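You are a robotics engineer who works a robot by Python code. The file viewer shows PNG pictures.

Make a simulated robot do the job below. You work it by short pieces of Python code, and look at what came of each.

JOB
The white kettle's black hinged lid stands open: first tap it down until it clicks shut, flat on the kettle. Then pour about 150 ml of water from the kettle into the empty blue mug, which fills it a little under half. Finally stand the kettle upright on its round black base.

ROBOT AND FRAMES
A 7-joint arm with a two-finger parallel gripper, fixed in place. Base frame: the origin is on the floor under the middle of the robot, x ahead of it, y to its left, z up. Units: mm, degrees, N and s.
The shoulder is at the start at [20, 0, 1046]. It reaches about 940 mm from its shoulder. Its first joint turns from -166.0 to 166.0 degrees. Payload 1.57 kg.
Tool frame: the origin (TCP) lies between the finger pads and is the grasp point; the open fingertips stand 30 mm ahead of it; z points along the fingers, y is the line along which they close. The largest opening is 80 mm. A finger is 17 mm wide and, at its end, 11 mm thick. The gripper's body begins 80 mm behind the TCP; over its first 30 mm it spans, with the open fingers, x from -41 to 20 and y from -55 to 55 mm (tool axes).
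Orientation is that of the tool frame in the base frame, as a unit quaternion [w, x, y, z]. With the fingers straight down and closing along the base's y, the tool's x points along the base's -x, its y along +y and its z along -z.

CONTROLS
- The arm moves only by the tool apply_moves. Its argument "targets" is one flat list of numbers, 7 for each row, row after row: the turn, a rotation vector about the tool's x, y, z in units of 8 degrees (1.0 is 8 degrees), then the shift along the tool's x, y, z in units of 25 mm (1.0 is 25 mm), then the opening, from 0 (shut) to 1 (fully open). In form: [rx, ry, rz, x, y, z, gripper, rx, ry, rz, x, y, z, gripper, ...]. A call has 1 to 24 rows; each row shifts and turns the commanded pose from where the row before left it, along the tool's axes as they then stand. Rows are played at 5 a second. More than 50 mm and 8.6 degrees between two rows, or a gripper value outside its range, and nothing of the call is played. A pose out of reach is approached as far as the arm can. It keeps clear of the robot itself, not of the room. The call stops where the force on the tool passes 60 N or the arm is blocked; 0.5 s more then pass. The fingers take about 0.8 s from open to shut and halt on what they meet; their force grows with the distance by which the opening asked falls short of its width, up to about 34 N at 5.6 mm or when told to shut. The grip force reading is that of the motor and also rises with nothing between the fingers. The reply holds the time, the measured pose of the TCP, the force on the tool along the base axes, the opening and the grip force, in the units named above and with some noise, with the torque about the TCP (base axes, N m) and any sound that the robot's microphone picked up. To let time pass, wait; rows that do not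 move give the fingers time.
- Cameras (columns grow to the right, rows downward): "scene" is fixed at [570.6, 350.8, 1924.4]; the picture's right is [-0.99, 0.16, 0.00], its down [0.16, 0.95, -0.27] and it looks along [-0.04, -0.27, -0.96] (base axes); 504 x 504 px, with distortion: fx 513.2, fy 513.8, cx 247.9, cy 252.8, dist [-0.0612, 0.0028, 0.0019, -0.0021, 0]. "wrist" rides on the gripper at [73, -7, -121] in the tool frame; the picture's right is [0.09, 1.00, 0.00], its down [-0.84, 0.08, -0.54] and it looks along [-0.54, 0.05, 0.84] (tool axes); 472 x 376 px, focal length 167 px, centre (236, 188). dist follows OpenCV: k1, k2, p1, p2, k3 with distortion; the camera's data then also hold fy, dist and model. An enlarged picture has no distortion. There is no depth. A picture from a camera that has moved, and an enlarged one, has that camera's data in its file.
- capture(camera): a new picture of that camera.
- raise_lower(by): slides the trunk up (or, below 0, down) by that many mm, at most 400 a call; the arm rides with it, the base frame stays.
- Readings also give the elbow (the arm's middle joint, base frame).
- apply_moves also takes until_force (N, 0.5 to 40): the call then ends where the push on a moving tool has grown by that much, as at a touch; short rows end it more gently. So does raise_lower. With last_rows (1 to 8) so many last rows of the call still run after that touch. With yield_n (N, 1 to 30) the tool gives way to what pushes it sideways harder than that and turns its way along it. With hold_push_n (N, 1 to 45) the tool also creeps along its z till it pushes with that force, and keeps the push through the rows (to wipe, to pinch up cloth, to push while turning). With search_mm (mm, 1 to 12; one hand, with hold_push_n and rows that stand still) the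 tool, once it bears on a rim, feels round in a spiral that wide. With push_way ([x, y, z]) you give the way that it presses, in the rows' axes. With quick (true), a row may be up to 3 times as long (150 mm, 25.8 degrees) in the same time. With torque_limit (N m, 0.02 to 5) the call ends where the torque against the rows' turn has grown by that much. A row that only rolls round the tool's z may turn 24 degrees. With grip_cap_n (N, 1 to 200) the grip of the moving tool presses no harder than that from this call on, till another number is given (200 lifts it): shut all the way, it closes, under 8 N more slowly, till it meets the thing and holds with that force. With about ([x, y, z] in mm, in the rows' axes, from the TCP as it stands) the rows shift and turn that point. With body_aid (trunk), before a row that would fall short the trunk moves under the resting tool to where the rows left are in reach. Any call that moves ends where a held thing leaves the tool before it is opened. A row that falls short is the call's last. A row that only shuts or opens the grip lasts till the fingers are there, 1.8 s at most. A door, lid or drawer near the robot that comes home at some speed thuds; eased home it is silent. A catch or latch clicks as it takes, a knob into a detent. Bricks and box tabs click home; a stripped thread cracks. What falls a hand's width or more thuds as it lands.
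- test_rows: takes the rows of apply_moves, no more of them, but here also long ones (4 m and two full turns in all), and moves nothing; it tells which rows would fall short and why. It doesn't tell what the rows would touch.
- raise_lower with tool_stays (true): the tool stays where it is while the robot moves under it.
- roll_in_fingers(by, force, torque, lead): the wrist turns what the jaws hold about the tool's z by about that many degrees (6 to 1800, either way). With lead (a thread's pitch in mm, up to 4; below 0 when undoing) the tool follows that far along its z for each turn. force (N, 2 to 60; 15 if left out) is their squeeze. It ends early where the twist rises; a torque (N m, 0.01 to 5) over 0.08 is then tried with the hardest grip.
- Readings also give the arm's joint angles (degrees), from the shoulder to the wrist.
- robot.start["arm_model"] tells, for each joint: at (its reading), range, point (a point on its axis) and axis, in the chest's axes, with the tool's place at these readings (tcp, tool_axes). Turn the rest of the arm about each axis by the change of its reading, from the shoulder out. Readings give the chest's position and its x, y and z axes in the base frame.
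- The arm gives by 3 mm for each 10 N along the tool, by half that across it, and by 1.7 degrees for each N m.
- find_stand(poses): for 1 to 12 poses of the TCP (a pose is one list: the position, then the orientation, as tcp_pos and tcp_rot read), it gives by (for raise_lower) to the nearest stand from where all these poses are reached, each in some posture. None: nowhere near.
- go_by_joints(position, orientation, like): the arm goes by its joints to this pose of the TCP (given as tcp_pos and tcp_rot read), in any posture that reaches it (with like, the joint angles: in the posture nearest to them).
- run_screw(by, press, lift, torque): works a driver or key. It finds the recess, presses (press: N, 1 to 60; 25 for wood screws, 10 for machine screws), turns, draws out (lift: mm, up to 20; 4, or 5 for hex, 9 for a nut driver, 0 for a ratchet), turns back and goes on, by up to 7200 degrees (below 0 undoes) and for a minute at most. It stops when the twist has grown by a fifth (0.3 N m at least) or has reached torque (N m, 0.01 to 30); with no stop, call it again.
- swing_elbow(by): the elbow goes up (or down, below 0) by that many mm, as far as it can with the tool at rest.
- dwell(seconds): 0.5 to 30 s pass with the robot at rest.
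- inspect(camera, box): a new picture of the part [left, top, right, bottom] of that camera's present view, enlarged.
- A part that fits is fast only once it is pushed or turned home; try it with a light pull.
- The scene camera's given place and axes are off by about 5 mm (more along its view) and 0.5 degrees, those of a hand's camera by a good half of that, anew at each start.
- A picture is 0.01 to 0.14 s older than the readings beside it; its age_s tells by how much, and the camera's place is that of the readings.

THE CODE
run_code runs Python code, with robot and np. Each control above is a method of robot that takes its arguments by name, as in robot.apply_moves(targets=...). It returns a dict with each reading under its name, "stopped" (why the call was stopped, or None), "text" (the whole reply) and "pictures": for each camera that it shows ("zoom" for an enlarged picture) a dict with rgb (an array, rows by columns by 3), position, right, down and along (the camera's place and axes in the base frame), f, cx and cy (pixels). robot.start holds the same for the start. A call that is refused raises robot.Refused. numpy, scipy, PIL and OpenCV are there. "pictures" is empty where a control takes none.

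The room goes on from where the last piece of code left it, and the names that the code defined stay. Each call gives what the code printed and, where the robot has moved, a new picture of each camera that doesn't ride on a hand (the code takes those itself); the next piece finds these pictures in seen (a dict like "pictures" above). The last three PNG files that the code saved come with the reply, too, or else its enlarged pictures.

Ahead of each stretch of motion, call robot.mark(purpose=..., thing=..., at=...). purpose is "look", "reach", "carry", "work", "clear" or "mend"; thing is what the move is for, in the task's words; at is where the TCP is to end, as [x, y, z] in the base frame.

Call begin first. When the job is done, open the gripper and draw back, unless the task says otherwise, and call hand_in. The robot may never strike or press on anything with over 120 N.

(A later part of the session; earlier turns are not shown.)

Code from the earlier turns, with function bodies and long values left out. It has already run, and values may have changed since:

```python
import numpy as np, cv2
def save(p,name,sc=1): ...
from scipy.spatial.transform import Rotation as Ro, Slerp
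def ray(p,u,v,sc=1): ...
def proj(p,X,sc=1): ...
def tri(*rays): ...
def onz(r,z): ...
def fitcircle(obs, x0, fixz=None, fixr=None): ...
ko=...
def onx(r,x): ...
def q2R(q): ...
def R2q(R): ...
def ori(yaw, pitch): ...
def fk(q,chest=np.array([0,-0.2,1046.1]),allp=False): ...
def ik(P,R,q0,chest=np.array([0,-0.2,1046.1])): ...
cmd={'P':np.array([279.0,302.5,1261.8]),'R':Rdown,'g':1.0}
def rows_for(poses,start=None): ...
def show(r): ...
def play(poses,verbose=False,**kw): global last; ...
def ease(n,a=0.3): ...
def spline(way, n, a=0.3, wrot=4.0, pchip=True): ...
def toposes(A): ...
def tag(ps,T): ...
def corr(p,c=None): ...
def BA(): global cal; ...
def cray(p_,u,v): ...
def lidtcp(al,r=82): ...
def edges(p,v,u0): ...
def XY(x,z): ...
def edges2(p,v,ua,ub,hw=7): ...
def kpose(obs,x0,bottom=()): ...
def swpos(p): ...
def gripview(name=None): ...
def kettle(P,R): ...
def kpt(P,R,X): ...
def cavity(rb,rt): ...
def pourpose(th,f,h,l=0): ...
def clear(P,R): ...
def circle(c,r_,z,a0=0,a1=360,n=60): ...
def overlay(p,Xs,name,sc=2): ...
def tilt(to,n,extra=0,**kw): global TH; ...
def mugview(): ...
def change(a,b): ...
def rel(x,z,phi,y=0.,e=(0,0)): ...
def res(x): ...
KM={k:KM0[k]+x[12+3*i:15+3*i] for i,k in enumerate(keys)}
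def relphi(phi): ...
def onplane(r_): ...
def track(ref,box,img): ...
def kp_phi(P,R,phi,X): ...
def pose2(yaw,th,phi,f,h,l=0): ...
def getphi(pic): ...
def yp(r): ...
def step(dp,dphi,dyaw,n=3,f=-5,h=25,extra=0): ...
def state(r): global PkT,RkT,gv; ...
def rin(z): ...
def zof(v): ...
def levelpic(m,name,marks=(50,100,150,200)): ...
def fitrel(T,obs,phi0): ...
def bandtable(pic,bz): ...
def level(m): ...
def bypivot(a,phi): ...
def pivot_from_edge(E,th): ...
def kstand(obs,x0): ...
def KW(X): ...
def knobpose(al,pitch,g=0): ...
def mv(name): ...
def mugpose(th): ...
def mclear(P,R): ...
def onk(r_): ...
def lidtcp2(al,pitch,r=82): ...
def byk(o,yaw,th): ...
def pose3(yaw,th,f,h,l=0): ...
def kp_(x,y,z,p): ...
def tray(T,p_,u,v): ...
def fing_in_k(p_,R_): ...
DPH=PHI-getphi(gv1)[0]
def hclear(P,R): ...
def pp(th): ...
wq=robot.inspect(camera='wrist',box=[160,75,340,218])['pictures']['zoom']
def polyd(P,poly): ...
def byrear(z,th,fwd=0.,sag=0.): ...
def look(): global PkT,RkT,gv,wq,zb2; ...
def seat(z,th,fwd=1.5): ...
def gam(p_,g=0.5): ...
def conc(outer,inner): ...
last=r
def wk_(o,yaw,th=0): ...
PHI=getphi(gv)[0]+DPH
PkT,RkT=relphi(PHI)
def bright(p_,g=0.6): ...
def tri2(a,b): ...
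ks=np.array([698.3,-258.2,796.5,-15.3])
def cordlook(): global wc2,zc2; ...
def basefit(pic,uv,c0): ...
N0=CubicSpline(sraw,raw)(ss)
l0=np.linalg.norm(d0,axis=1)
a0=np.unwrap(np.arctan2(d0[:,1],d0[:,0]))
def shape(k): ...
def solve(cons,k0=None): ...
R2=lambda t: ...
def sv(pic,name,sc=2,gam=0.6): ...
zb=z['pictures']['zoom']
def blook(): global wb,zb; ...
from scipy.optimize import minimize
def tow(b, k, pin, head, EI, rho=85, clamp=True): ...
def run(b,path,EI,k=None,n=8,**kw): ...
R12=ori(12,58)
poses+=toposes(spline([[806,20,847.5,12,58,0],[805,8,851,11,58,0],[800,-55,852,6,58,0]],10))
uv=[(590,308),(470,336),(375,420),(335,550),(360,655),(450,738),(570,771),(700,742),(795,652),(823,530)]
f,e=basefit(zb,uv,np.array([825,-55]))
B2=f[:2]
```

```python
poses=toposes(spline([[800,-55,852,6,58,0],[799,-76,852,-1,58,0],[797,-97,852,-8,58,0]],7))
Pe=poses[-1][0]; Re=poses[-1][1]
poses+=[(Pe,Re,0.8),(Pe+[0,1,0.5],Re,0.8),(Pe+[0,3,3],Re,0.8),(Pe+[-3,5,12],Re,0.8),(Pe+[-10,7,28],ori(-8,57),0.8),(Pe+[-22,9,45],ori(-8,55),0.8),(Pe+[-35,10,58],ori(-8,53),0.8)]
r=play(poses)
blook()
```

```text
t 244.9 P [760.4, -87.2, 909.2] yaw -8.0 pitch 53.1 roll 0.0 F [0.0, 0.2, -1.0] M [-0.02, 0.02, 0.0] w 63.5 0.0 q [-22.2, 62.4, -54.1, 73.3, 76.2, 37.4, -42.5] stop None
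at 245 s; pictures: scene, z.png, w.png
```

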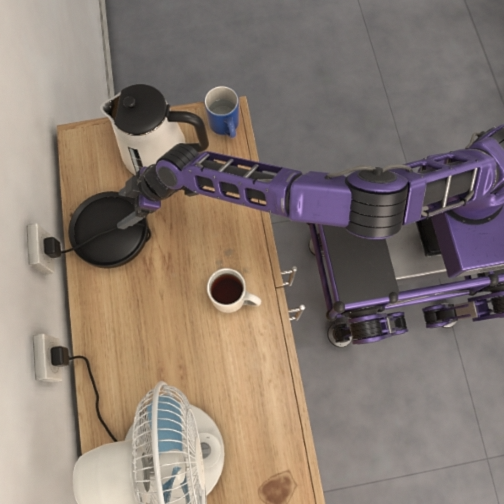

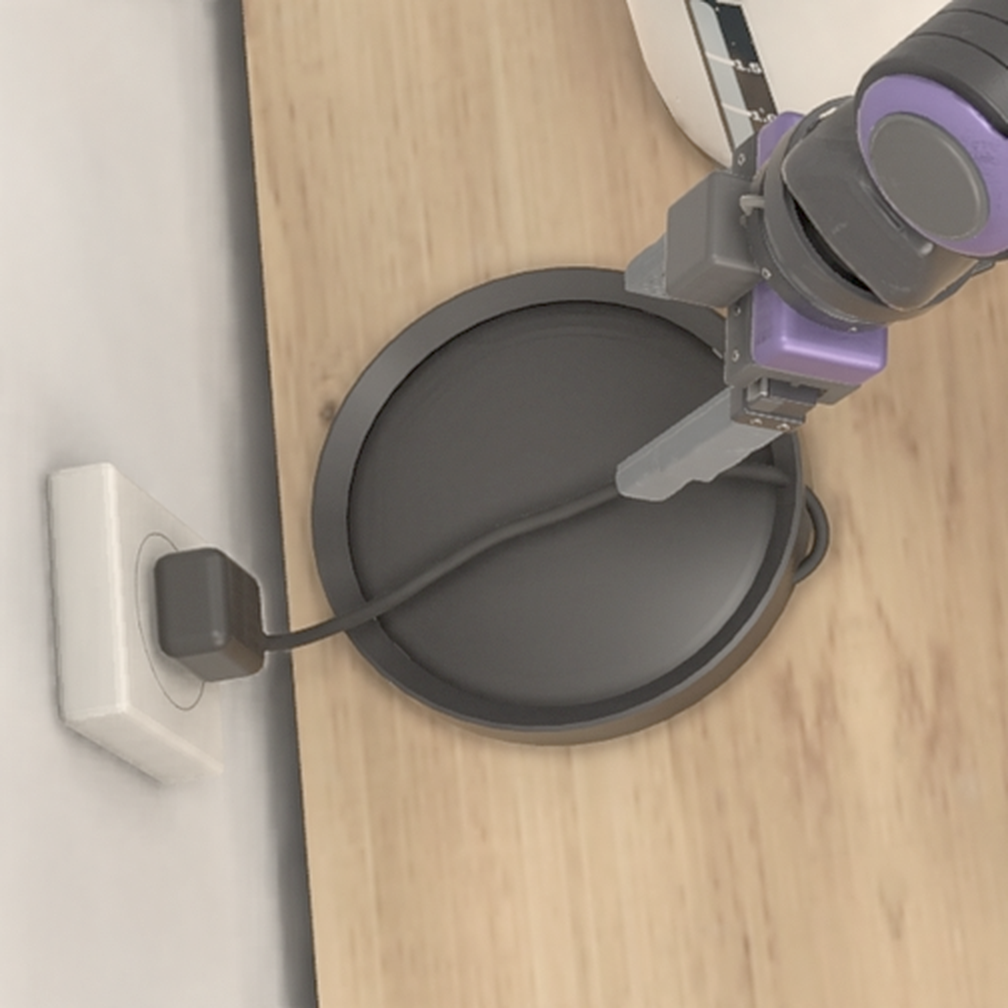

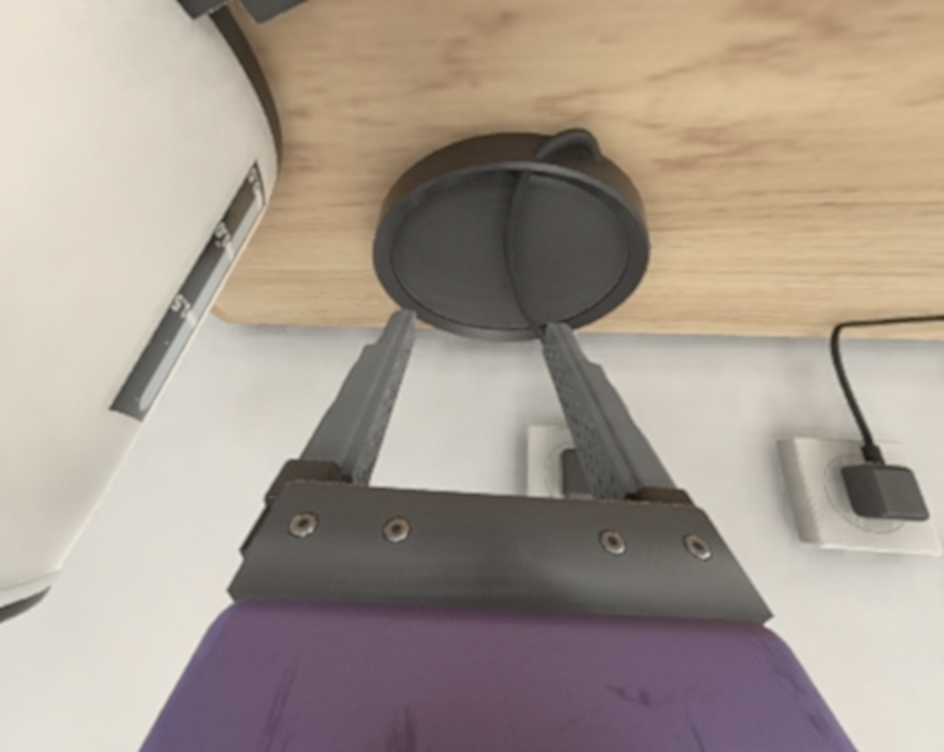

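```python
uv=[(570,267),(450,295),(355,380),(313,510),(338,615),(428,696),(550,729),(680,698),(775,607),(801,490)]
f,e=basefit(zb,uv,np.array([825,-75])); print(f,e); B2=f[:2]
for name,p,zz in [('anchor',(793,580),803),('rimpass',(806,492),818),('A',(786,478),817),('m',(620,492),822),('m2',(480,545),826),('outlet',(262,641),903)]:
    X=onz(cray(zb,*p),zz); d=X[:2]-B2
    print(name,X,'r',round(np.hypot(*d),1),'az',round(np.degrees(np.arctan2(d[1],d[0])),1))
for yaw in [0,20,35,45,55]:
    P,R=byk(np.array([B2[0],B2[1],813]),yaw,0)[:2]
    fs=robot.find_stand(poses=[list(map(float,P))+list(map(float,R2q(R)))])
    print(yaw,np.round(P),fs['text'][:200])
z=robot.inspect(camera='scene',box=[90,50,260,220]); zk=z['pictures']['zoom']; sv(zk,'zk.png',2,0.7)
```

```text
[827.4 -77.2 820.3  89.9] 1.46
anchor [749.6 -35.1 803. ] r 88.5 az 151.6
rimpass [738.6 -62.9 818. ] r 89.9 az 170.9
A [745.4 -69.9 817. ] r 82.3 az 174.9
m [805.3 -73.1 822. ] r 22.5 az 169.5
m2 [856.8 -60.1 826. ] r 34.0 az 30.2
outlet [911.9 -10.2 903. ] r 107.8 az 38.4
0 [731. -77. 905.] by: 0.0
20 [ 736. -110.  905.] by: 0.0
35 [ 748. -132.  905.] by: 0.0
45 [ 759. -145.  905.] by: 0.0
55 [ 772. -156.  905.] by: None
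at 245 s; pictures: scene, zk.png
```

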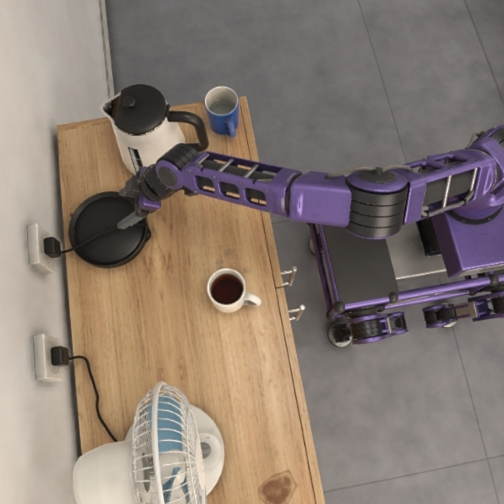

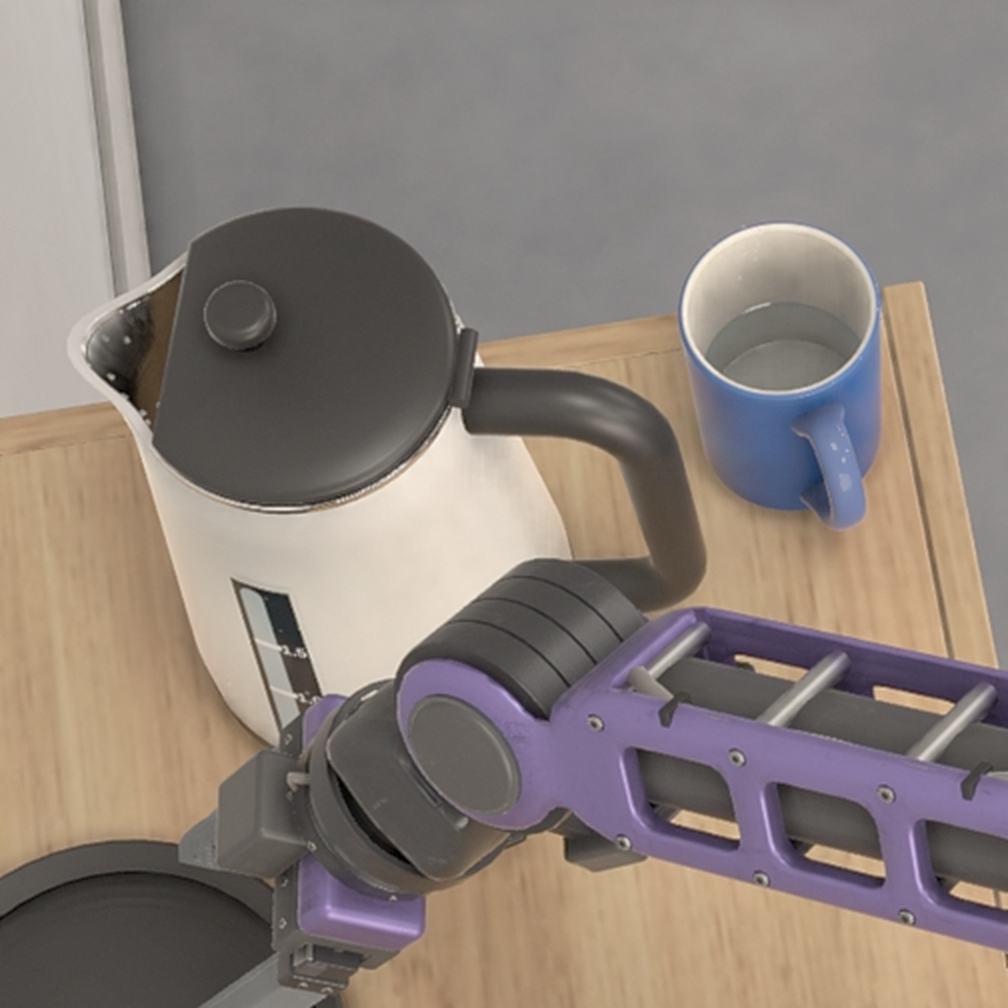

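```python
BASE=np.array([827.4,-77.2,813.0])
pts={'knob':(240,314),'hL':(468,330),'hR':(458,406),'lidL':(189,243),'lidR':(152,443),'spout':(67,350)}
from scipy.optimize import least_squares
def kres(x):
    R=Ro.from_euler('z',x[2],degrees=True); out=[]
    for n,(u,v) in pts.items():
        o,d=cray(zk,u,v); X=np.array([x[0],x[1],796.5])+R.apply(KM[n]); q=X-o; out+=list(q-d*(q@d))
    return out
s=least_squares(kres,[698,-258,-15]); print(s.x,np.abs(s.fun).max(),ks)
G=KW([-98.2,-0.2,91]); print(G)
Rg=ori(ks[3],43); ax=Rg.apply([0,0,1]); pre=G-100*ax; print(pre)
```

```text
[ 700.47386155 -256.52418591  -14.11385993] 2.11946545686817 [ 698.3 -258.2  796.5  -15.3]
[ 603.5276869  -232.48057798  887.5       ]
[ 532.98442306 -213.18212479  955.69983601]
at 245 s; pictures: none, as the robot has not moved
```

```python
ks=np.array([699.4,-257.4,796.5,-14.8])
G=KW([-98.2,-0.2,91]); Rg=ori(ks[3],43); ax=Rg.apply([0,0,1]); pre=G-100*ax; p2=G-55*ax; p3=G-25*ax
robot.mark(purpose='reach',thing='white kettle',at=list(map(float,G)))
c=cmd['P']
way=[[*c,-8,53,0.8],[670,-85,950,-10,49,0.6],[562,-132,973,-13,45,0.52],[530,-195,966,-14.5,43,0.52],[*(G-85*ax),ks[3],43,0.52],[*p2,ks[3],43,0.52],[*p3,ks[3],43,0.52]]
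sp=spline(way,22)
print(robot.test_rows(targets=rows_for(toposes(sp)))['text'][:300])
r=play(toposes(sp),grip_cap_n=200)
w=robot.capture(camera='wrist'); sv(w['pictures']['wrist'],'w.png',2,0.7)
z=robot.inspect(camera='scene',box=[90,50,260,220]); sv(z['pictures']['zoom'],'zk.png',2,0.7)
```

```text
every row is in reach
t 249.5 P [585.3, -229.5, 903.1] yaw -15.1 pitch 43.0 roll -0.2 F [-0.5, -0.2, 0.0] M [-0.04, 0.01, -0.02] w 43.3 0.0 q [-18.5, 48.2, -55.5, 114.0, 123.4, 38.9, -106.1] stop None
at 250 s; pictures: scene, w.png, zk.png
```

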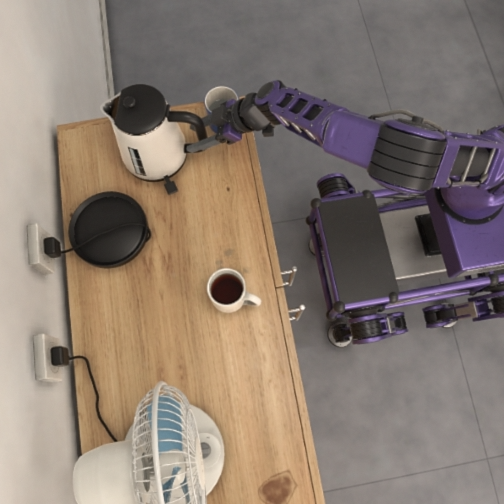

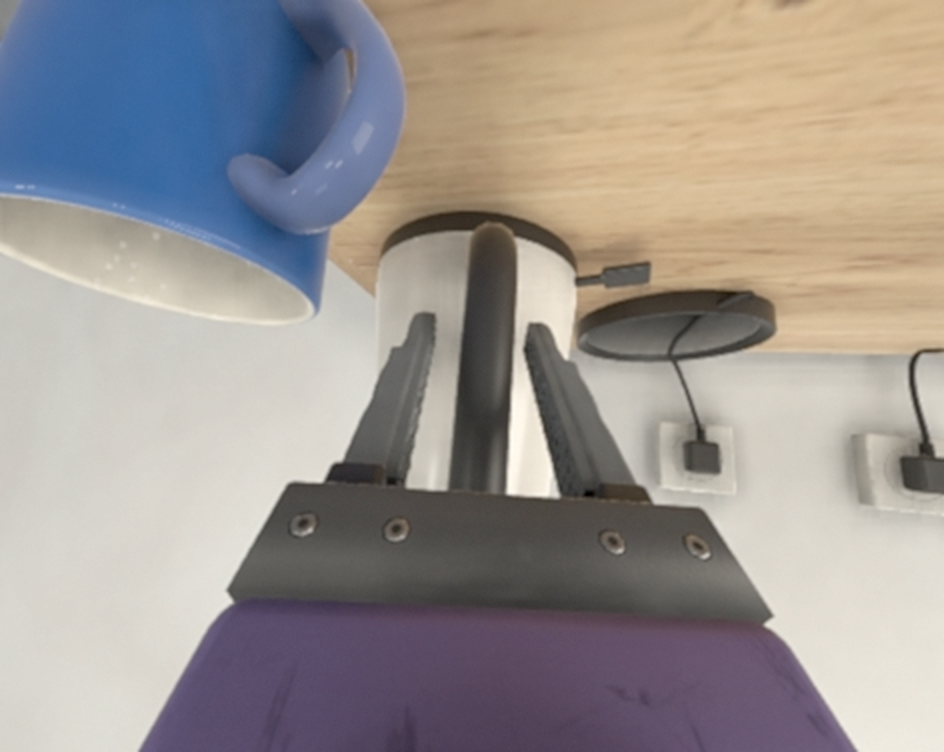

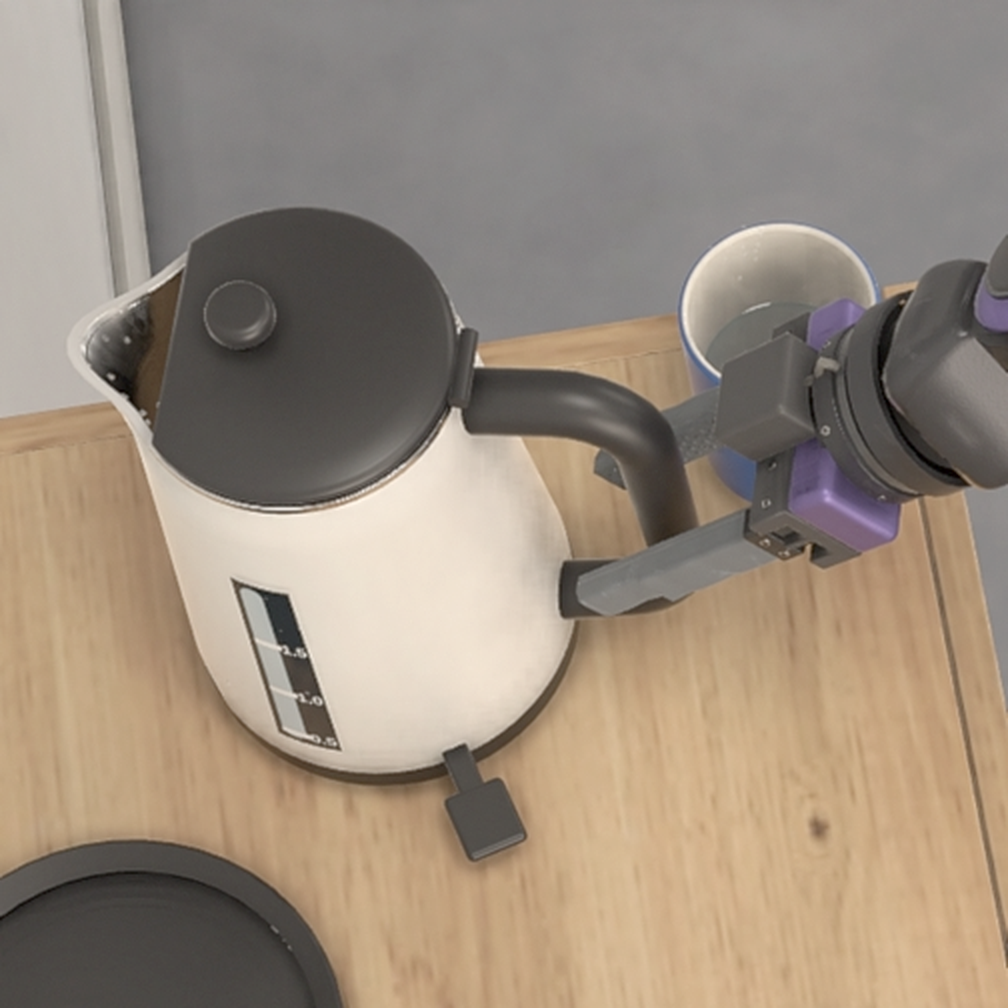

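```python
Gc=G+np.array([0.8,1.6,0.8])
c=cmd['P']
poses=[(c+(Gc-c)*t,Rg,0.45) for t in [0.3,0.62,0.86,1.0]]+[(Gc,Rg,0.45)]+[(Gc,Rg,0.0)]*4
r=play(poses)
w=robot.capture(camera='wrist'); sv(w['pictures']['wrist'],'w.png',2,0.7)
z=robot.inspect(camera='scene',box=[90,50,260,220]); zk=z['pictures']['zoom']; sv(zk,'zk.png',2,0.7)
gv=gripview(); print(getphi(gv),DPH)
```

```text
t 251.7 P [603.2, -230.4, 887.6] yaw -15.1 pitch 43.0 roll -0.2 F [-0.1, -0.3, -0.3] M [0.08, 0.18, -0.05] w 23.0 34.0 q [-16.8, 51.7, -53.7, 110.2, 124.6, 38.5, -104.9] stop None
(43.7, 76) -0.6512934088032267
at 252 s; pictures: scene, w.png, zk.png
```

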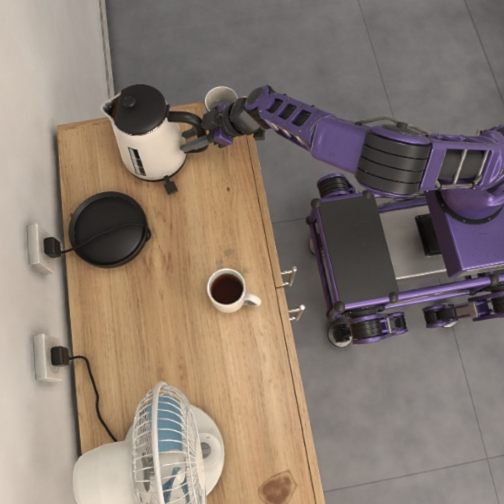

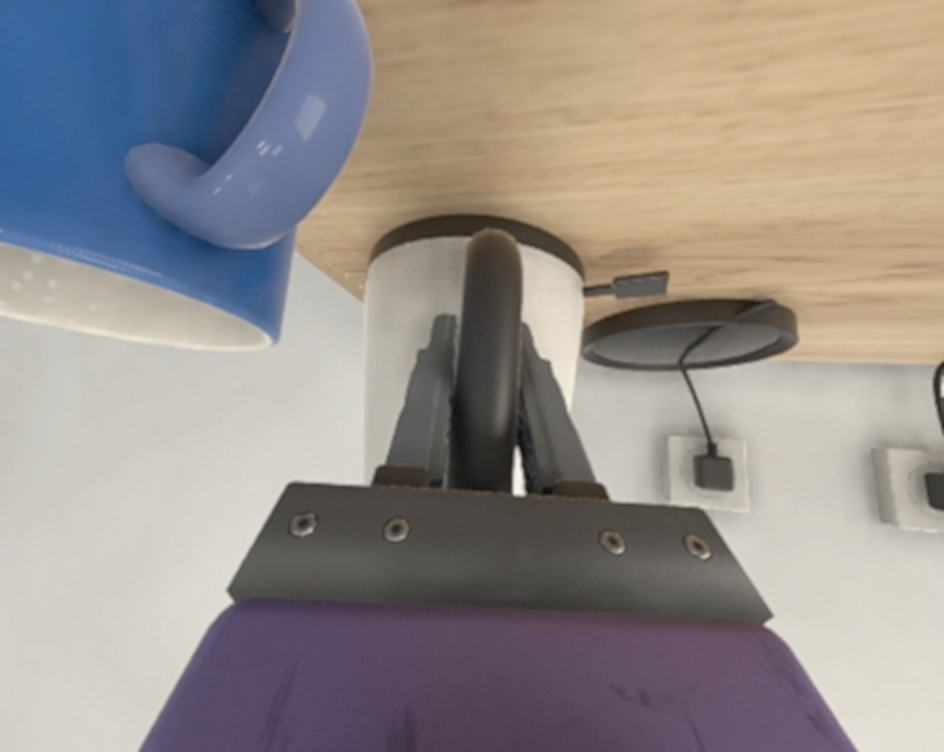

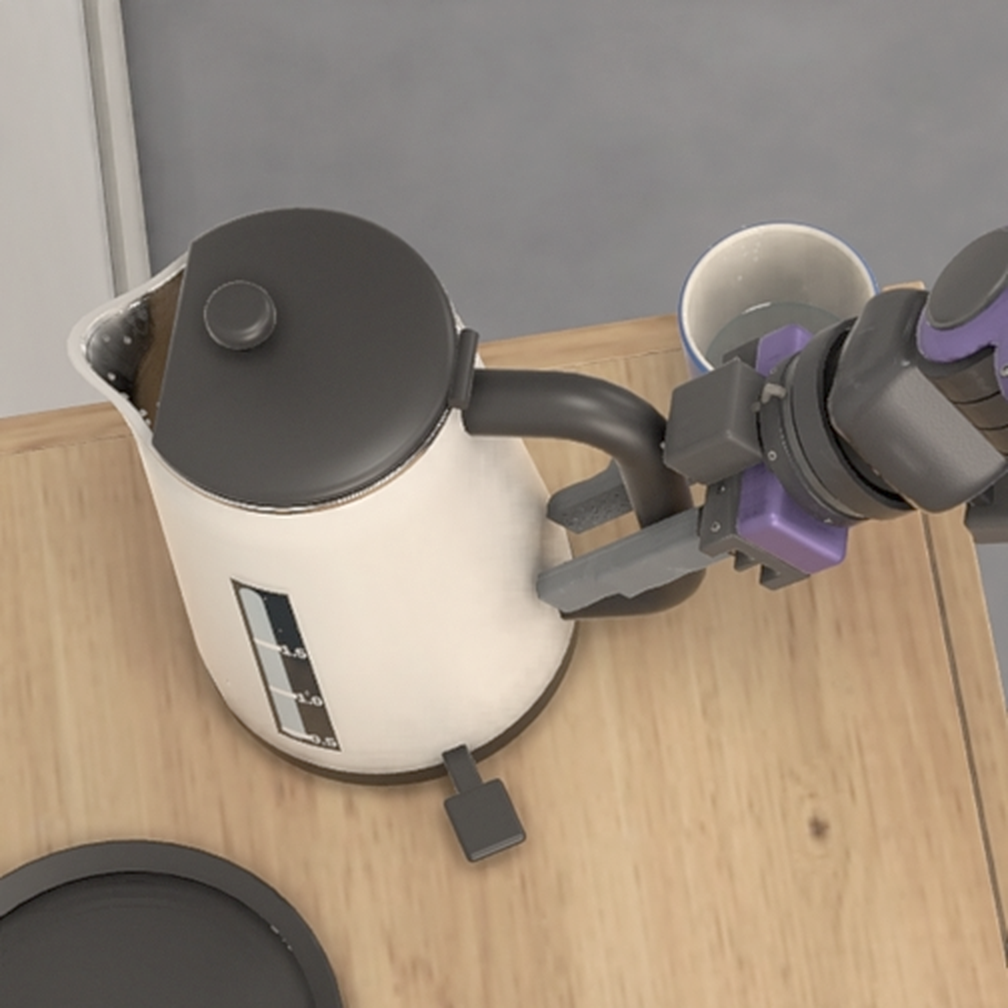

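```python
Pm=np.array(last['tcp_pos']); Rm=q2R(last['tcp_rot'])
a,b_=relphi(43.05)
print('model kettle now',np.round(Pm+Rm.apply(a),1),np.round((Rm*b_).as_euler('xyz',degrees=True),2))
def Rk(yaw,tilt,td):
    axv=np.array([-np.sin(np.radians(td)),np.cos(np.radians(td)),0])
    return Ro.from_rotvec(axv*np.radians(tilt))*Ro.from_euler('z',yaw,degrees=True)
def hand(o,R):
    Rh=R*RkT.inv(); return np.array(o)-Rh.apply(PkT),Rh
def prof(r):
    return np.where(r<79,813,np.where(r<87,813+(r-79)*7.3/8,np.where(r<=90,820.3,796.5)))
azs=np.radians(np.arange(0,360,1.0))
EDGE=np.c_[77*np.cos(azs),77*np.sin(azs),0*azs]
def rest(oxy,R,C=None):
    C=BASE[:2] if C is None else C
    E=R.apply(EDGE)+[oxy[0],oxy[1],0]; rr=np.hypot(*(E[:,:2]-C).T); need=prof(rr)-E[:,2]; i=need.argmax(); z=need[i]
    E[:,2]+=z; j=E[:,2].argmin()
    return z,np.degrees(np.arctan2(E[i,1]-C[1],E[i,0]-C[0]))%360,rr[i],E[j,2]-813,E
from scipy.optimize import brentq
def sweep(psi,Eaz=222,dt=15,low=0.8,C=None,dyaw=0):
    C=BASE[:2] if C is None else C
    u=lambda a: np.array([np.cos(np.radians(a)),np.sin(np.radians(a))])
    off=77*u(Eaz)+77*u(psi); lead=(psi+Eaz-180)/2+90; td=lead+dt
    try: t=brentq(lambda t: rest(C+off,Rk(psi+dyaw,t,td),C)[3]-low,0.0,20,xtol=0.02)
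    except Exception: t=0
    R=Rk(psi+dyaw,t,td); z,ca,cr,lo,E=rest(C+off,R,C)
    return np.r_[C+off,z],R,(round(np.hypot(*off),1),round(t,1),round(td),round(ca),round(cr,1),round(lo,1))
for psi in [-22,-15,-5,5,15,22,28,32,36,39,42]:
    o,R,inf=sweep(psi); print(psi,np.round(o-BASE,1),inf)
```

```text
model kettle now [ 697.6 -256.5  797.2] [ -0.19  -0.05 -15.12]
-22 [ 14.2 -80.4  18.1] (np.float64(81.6), 13.0, 115, 226, np.float64(86.9), np.float64(0.8))
-15 [ 17.2 -71.5  15.8] (np.float64(73.5), 11.2, 118, 227, np.float64(87.2), np.float64(0.8))
-5 [ 19.5 -58.2  12.9] (np.float64(61.4), 9.0, 124, 230, np.float64(87.6), np.float64(0.8))
5 [ 19.5 -44.8  10.8] (np.float64(48.9), 7.5, 128, 232, np.float64(87.2), np.float64(0.8))
15 [ 17.2 -31.6   8.9] (np.float64(36.0), 6.0, 134, 236, np.float64(87.0), np.float64(0.8))
22 [ 14.2 -22.7   7.5] (np.float64(26.7), 5.0, 137, 242, np.float64(87.0), np.float64(0.8))
28 [ 10.8 -15.4   6.2] (np.float64(18.8), 4.0, 140, 253, np.float64(87.1), np.float64(0.8))
32 [  8.1 -10.7   5.1] (np.float64(13.4), 3.2, 142, 268, np.float64(87.0), np.float64(0.8))
36 [ 5.1 -6.3  3.2] (np.float64(8.1), 1.8, 144, 302, np.float64(85.0), np.float64(0.8))
39 [ 2.6 -3.1  1.3] (np.float64(4.0), 0.4, 146, 308, np.float64(81.0), np.float64(0.8))
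42 [0. 0. 0.] (np.float64(0.0), 0, 147, 42, np.float64(77.0), np.float64(0.0))
at 252 s; pictures: none, as the robot has not moved
```

```python
from scipy.spatial.transform import Slerp
o0,R0,inf=sweep(-18); Pt,Rt=hand(o0+[0,0,18],R0); print(Pt,inf)
Pend,_=hand(BASE,Rk(42,0,0))
robot.mark(purpose='carry',thing='white kettle',at=list(map(float,Pend)))
c=cmd['P'].copy()
lift=[(c+[0,0,3],ori(ks[3],41.5),0),(c+[0,0,9],ori(ks[3],39.5),0),(c+[1,0.5,18],ori(ks[3],38),0),(c+[4,2,28],ori(ks[3],37),0)]
P1=lift[-1][0]; sl=Slerp([0,1],Ro.concatenate([lift[-1][1],Rt]))
poses=list(lift); n=14
for i in range(1,n+1):
    t=i/n; s_=0.15*t+0.85*(3*t*t-2*t**3) if i<n else 1
    P=P1+(Pt-P1)*s_; P[2]+=16*np.sin(np.pi*t**0.6)
    poses.append((P,sl(s_),0))
for P,R,g in poses:
    o=P+R.apply(PkT); E=(R*RkT).apply(EDGE)+o; rr=np.hypot(*(E[:,:2]-BASE[:2]).T); print(np.round(P),round((E[:,2]-prof(rr)).min(),1),end=' | ')
print(robot.test_rows(targets=rows_for(poses))['text'][:300])
r=play(poses)
def klook():
    global zb,wq,gv,PHI,PkT,RkT,ko,kR
    gv=gripview(); ph=getphi(gv); PHI=ph[0]+DPH; PkT,RkT=relphi(PHI)
    Pm=np.array(last['tcp_pos']); Rm=q2R(last['tcp_rot']); ko=Pm+Rm.apply(PkT); kR=Rm*RkT
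    up=kR.apply([0,0,1]); E=kR.apply(EDGE)+ko; rr=np.hypot(*(E[:,:2]-BASE[:2]).T); gap=E[:,2]-prof(rr); i=gap.argmin()
    print('phi',ph,'off',np.round(ko-BASE,1),'tilt',round(np.degrees(np.arccos(up[2])),1),'dir',round(np.degrees(np.arctan2(up[1],up[0]))),'low',round(E[:,2].min()-813,1),'gap',round(gap[i],1),'at az',round(np.degrees(np.arctan2(*(E[i,:2]-BASE[:2])[::-1]))%360))
    zb=robot.inspect(camera='scene',box=[15,115,185,285])['pictures']['zoom']; sv(zb,'z.png')
    wq=robot.inspect(camera='wrist',box=[150,50,370,225])['pictures']['zoom']; sv(wq,'w.png',2,0.55)
klook()
```

```text
[ 743.68512671 -106.89845461  923.40926195] (np.float64(77.0), 11.8, 117, 227, np.float64(87.6), np.float64(0.8))
[ 605. -231.  891.] -2.1 | [ 605. -231.  897.] 9.1 | [ 606. -230.  906.] 18.6 | [ 609. -229.  916.] 29.1 | [ 612. -226.  926.] 38.9 | [ 618. -221.  930.] 42.9 | [ 627. -213.  932.] 45.3 | [ 638. -203.  934.] 46.5 | [ 650. -192.  934.] 47.0 | [ 663. -180.  934.] 24.9 | [ 676. -168.  934.] 23.0 | [ 690. -156.  933.] 21.5 | [ 703. -144.  932.] 20.4 | [ 715. -133.  931.] 19.7 | [ 726. -123.  929.] 19.4 | [ 734. -115.  927.] 19.5 | [ 741. -110.  925.] 19.0 | [ 744. -107.  923.] 18.0 | every row is in reach
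t 256.5 P [742.7, -109.1, 921.9] yaw -18.9 pitch 31.3 roll -8.3 F [0.6, -0.5, -12.5] M [0.35, 0.96, 0.0] w 23.0 34.6 q [-32.1, 61.1, -54.7, 91.5, 142.6, 14.2, -104.2] stop None
phi (37.73, 100) off [  9.9 -77.3  26.4] tilt 10.0 dir 105 low 13.1 gap 12.6 at az 222
at 256 s; pictures: scene, z.png, w.png
```

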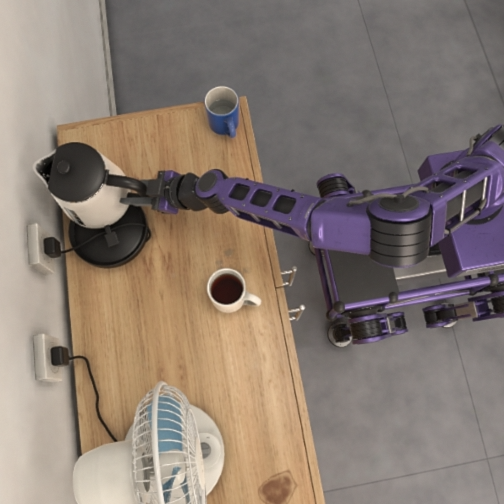

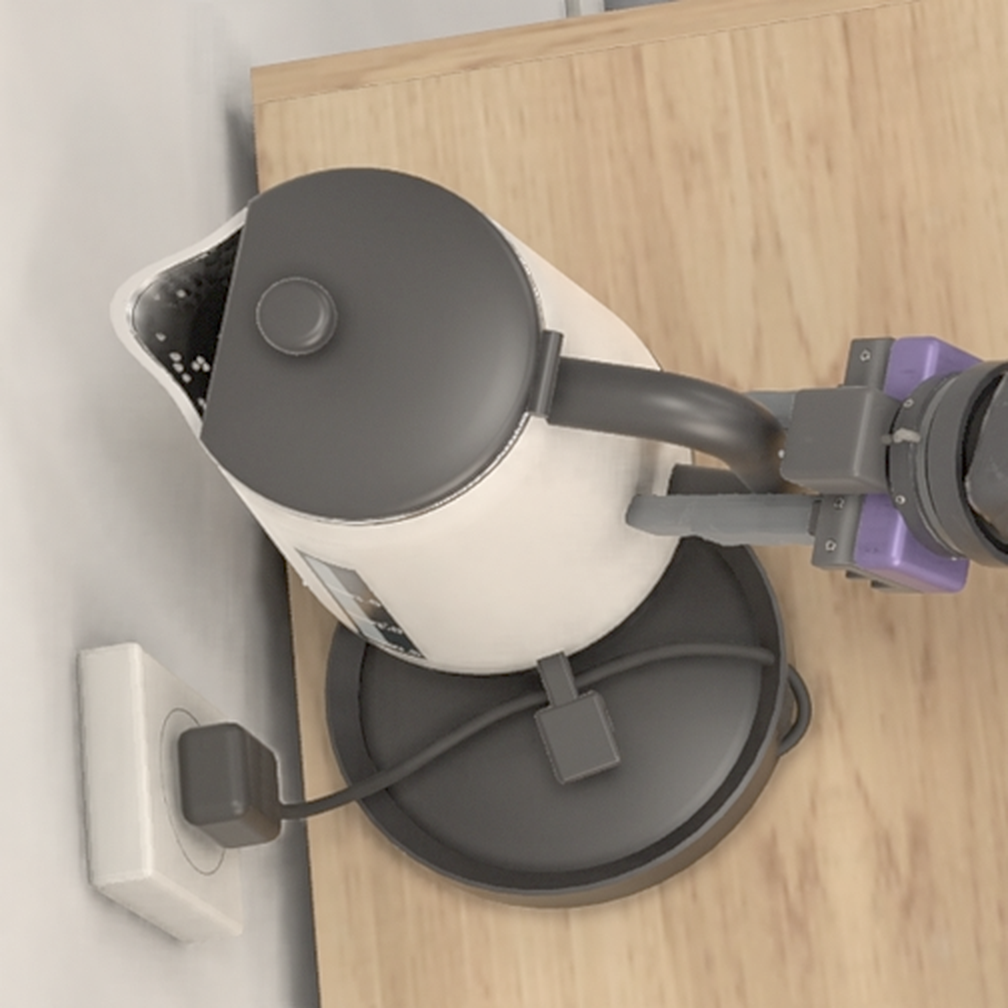

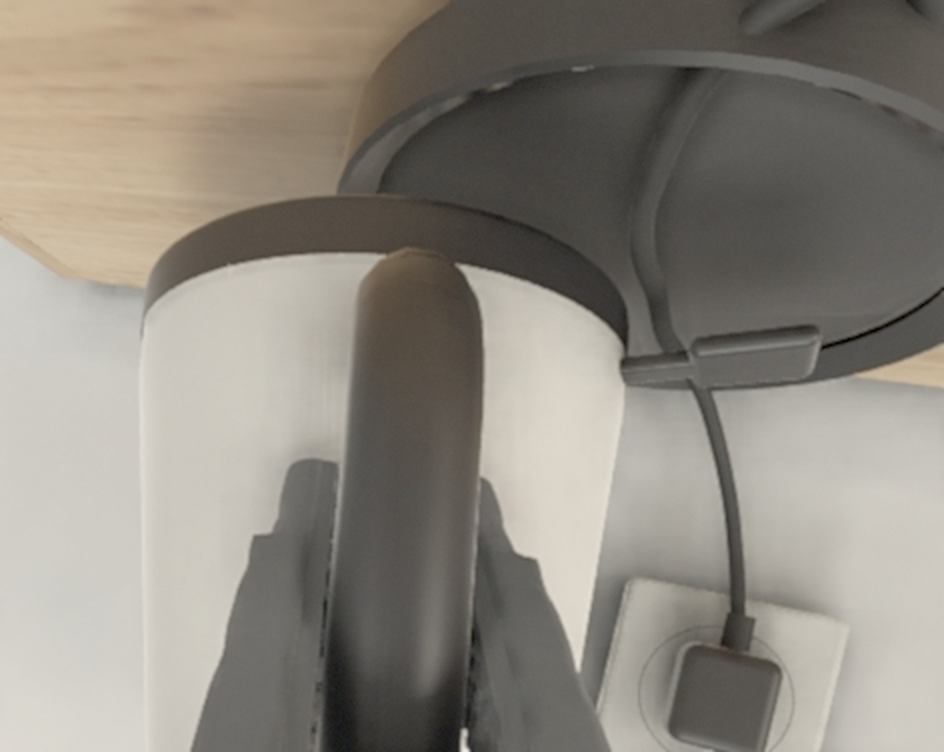

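```python
print({k:(v if k!='rgb' else None) for k,v in gv.items()})
T=(np.array(last['tcp_pos']),q2R(last['tcp_rot']))
tag([wq],T); print(wq.keys())
def kfit(spts,spic,wuv,wpic,o0,R0,prior=True):
    srays={n:cray(spic,*p) for n,p in spts.items()}; wr=[cray(wpic,*p) for p in wuv]
    def res(x):
        R=Ro.from_rotvec(np.radians(x[3:]))*R0; o=o0+x[:3]; out=[]
        for n,(a,d) in srays.items():
            q=o+R.apply(KM[n])-a; out+=list(q-d*(q@d))
        up=R.apply([0,0,1]); E=R.apply(EDGE)+o
        for a,d in wr:
            t=((o-a)@up)/(d@up); X=a+t*d; rad=(X-o); rn=np.linalg.norm(rad); tg=np.cross(up,rad/rn); nrm=np.cross(tg,d); nrm/=np.linalg.norm(nrm)
            out.append(1.5*(rn-77)*abs(rad/rn@nrm))
        if prior:
            H=np.array([-122,0,112.]); out+=list(0.7*(o+R.apply(H)-o0-R0.apply(H)))
        return out
    s=least_squares(res,np.zeros(6)); R=Ro.from_rotvec(np.radians(s.x[3:]))*R0
    return o0+s.x[:3],R,s
def kshow(ko,kR):
    up=kR.apply([0,0,1]); E=kR.apply(EDGE)+ko; rr=np.hypot(*(E[:,:2]-BASE[:2]).T); gap=E[:,2]-prof(rr); i=gap.argmin(); fx=kR.apply([1,0,0])
    print('off',np.round(ko-BASE,1),'yaw',round(np.degrees(np.arctan2(fx[1],fx[0])),1),'tilt',round(np.degrees(np.arccos(up[2])),1),'dir',round(np.degrees(np.arctan2(up[1],up[0]))),'low',round(E[:,2].min()-813,1),'gap',round(gap[i],1),'at az',round(np.degrees(np.arctan2(*(E[i,:2]-BASE[:2])[::-1]))%360))
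spts={'knob':(296,315),'lidL':(249,202),'lidR':(201,439),'spout':(110,310),'hL':(555,332),'hR':(540,417),'sw':(579,737)}
wuv=[(146,290),(160,258),(200,228),(260,205),(330,195),(400,195),(470,207),(540,233),(590,263),(620,295)]
o,R,s=kfit(spts,zb,wuv,wq,ko,kR); print(np.round(s.x,2),np.round(s.fun,1)); kshow(o,R)
def gam(p,g=0.55):
    q=dict(p); q['rgb']=(255*(p['rgb']/255.)**g).astype(np.uint8); return q
overlay(gam(wq),np.vstack([(R.apply(EDGE)+o)[::6],circle(BASE[:2],89.7,820.3)]),'w.png')
overlay(gam(zb),np.vstack([(R.apply(EDGE)+o)[::6],circle(BASE[:2],89.7,820.3),[o+R.apply(KM[n]) for n in KM]]),'z.png')
```

```text
{'position': array([607.4, -68.4, 923.4]), 'right': array([ 0.2693,  0.9367, -0.2237]), 'down': array([0.05  , 0.2183, 0.9746]), 'along': array([ 0.9617, -0.2737,  0.0119]), 'f': 392.9, 'cx': 203.1, 'cy': 242.1, 'age_s': 0.056, 'rgb': None, 'T': (array([ 742.7, -109.1,  921.9]), Rotation.from_matrix(array([[-0.53451078,  0.32035259,  0.78209491],
                            [ 0.05318527,  0.93629456, -0.3471654 ],
                            [-0.84348655, -0.14396772, -0.51749758]])))}
dict_keys(['position', 'right', 'down', 'along', 'f', 'cx', 'cy', 'age_s', 'rgb', 'T'])
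[ 2.36  0.24  4.62 -1.74 -0.42  0.86] [-0.3  1.1 -0.7  0.9 -0.2  0.4  0.5  0.6 -0.1  0.3 -2.   1.2 -0.8 -0.
 -0.2 -0.7 -0.2 -0.  -0.6 -2.6  0.8  0.8  0.7  0.1  0.3  0.1  0.1 -0.5
 -1.5 -1.2  0.7  0.5  1.   1.4]
off [ 12.3 -77.   31.1] yaw -17.1 tilt 11.7 dir 106 low 15.4 gap 15.4 at az 210
Traceback (most recent call last):
  File "code107", line 27, in <module>
    overlay(gam(wq),np.vstack([(R.apply(EDGE)+o)[::6],circle(BASE[:2],89.7,820.3)]),'w.png')
    ~~~~~~~^^^^^^^^^^^^^^^^^^^^^^^^^^^^^^^^^^^^^^^^^^^^^^^^^^^^^^^^^^^^^^^^^^^^^^^^^^^^^^^^^
  File "code22", line 15, in overlay
    for X,c in Xs:
        ^^^
ValueError: too many values to unpack (expected 2)
at 256 s; pictures: none, as the robot has not moved
```

```python
def ov(o,R):
    overlay(gam(wq),[((R.apply(EDGE)+o)[::6],(255,0,0)),(circle(BASE[:2],89.7,820.3),(0,255,0)),(circle(BASE[:2],79,813),(0,255,255))],'w.png')
    overlay(gam(zb),[((R.apply(EDGE)+o)[::6],(255,0,0)),(circle(BASE[:2],89.7,820.3),(0,255,0)),(circle(BASE[:2],79,813),(0,255,255)),(np.array([o+R.apply(KM[n]) for n in KM]),(255,255,0))],'z.png')
ov(o,R)
```

```text
at 256 s; pictures: w.png, z.png
```

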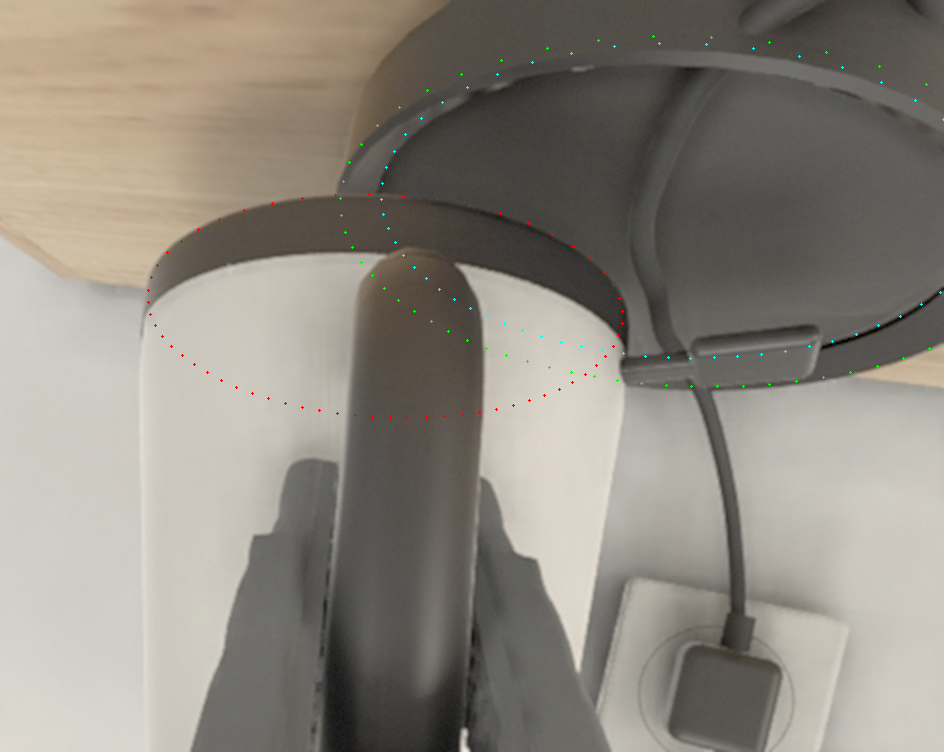

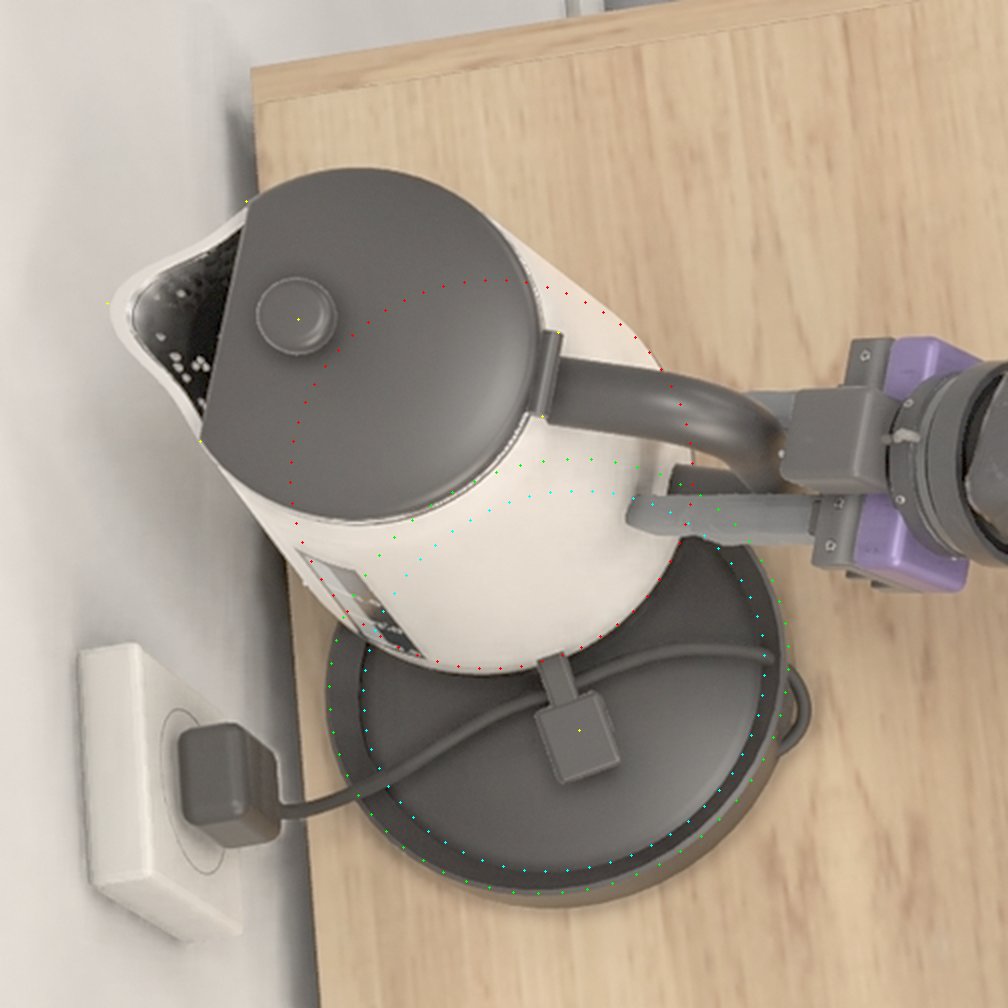

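```python
Pm,Rm=T
DR=kR.inv()*Ro.from_rotvec(np.radians(0.6*s.x[3:]))*kR   # correction in kettle frame
Hk=np.array([-122,0,112.])
def fixrel():
    global PkT,RkT
    a,b_=relphi(PHI); RkT=b_*DR; PkT=a+b_.apply(Hk)-RkT.apply(Hk)
fixrel(); kshow(Pm+Rm.apply(PkT),Rm*RkT)
eP=Pm-cmd['P']; eR=Rm*cmd['R'].inv(); print(eP,np.degrees(eR.as_rotvec()))
def hc(o,R,g=0):
    P,Rh=hand(o,R); return (P-eP,eR.inv()*Rh,g)
F0=np.array([0,0,-12.25]); 
COM=np.array([-8,0,70.])
def cop(r):
    Pm=np.array(r['tcp_pos']); Rm=q2R(r['tcp_rot']); ko=Pm+Rm.apply(PkT); kR=Rm*RkT
    M=np.array(r['moment'])*1000-np.cross(ko+kR.apply(COM)-Pm,F0); F=np.array(r['contact_force'])-F0
    Mb=M+np.cross(Pm-(BASE+[0,0,4]),F)
    print('F',np.round(F,1),'M about base',np.round(Mb),'cop',np.round([-Mb[1]/F[2],Mb[0]/F[2]]) if F[2]>1 else None)
cop(last)
def klook(pics=True):
    global zb,wq,gv,PHI,ko,kR
    gv=gripview(); ph=getphi(gv); PHI=ph[0]+DPH; fixrel()
    Pm=np.array(last['tcp_pos']); Rm=q2R(last['tcp_rot']); ko=Pm+Rm.apply(PkT); kR=Rm*RkT
    print('phi',ph,end=' '); kshow(ko,kR); cop(last)
    zb=robot.inspect(camera='scene',box=[15,115,185,285])['pictures']['zoom']; sv(zb,'z.png')
    wq=robot.inspect(camera='wrist',box=[150,40,370,215])['pictures']['zoom']; tag([wq],(Pm,Rm)); sv(wq,'w.png',2,0.55)
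o0,R0,inf=sweep(-18); Pt,Rt,_=hc(o0+[0,0,-1],R0)
c=cmd['P'].copy(); sl=Slerp([0,1],Ro.concatenate([cmd['R'],Rt]))
poses=[(c+(Pt-c)*t,sl(min(1,t*1.5)),0) for t in [0.12,0.3,0.5,0.68,0.82,0.93,1.0]]+[(Pt,Rt,0)]*2
r=play(poses); klook()
```

```text
off [ 10.9 -78.   28. ] yaw -17.5 tilt 11.0 dir 105 low 13.3 gap 13.3 at az 210
[-0.98512671 -2.20154539 -1.50926195] [ 0.08302619  0.09371794 -0.2915756 ]
F [ 0.6 -0.5 -0.2] M about base [ 33. -32.  61.] cop None
t 258.3 P [744.2, -106.9, 906.0] yaw -18.8 pitch 29.1 roll -7.5 F [0.1, -0.1, -11.8] M [0.34, 0.93, 0.02] w 23.0 34.1 q [-34.7, 66.8, -59.2, 92.2, 149.4, 18.6, -103.8] stop None
phi (37.73, 87) off [ 15.9 -75.1  16. ] yaw -17.2 tilt 11.8 dir 117 low 0.2 gap -0.4 at az 227
F [ 0.1 -0.1  0.4] M about base [-34. -66.  31.] cop None
at 258 s; pictures: scene, z.png, w.png
```

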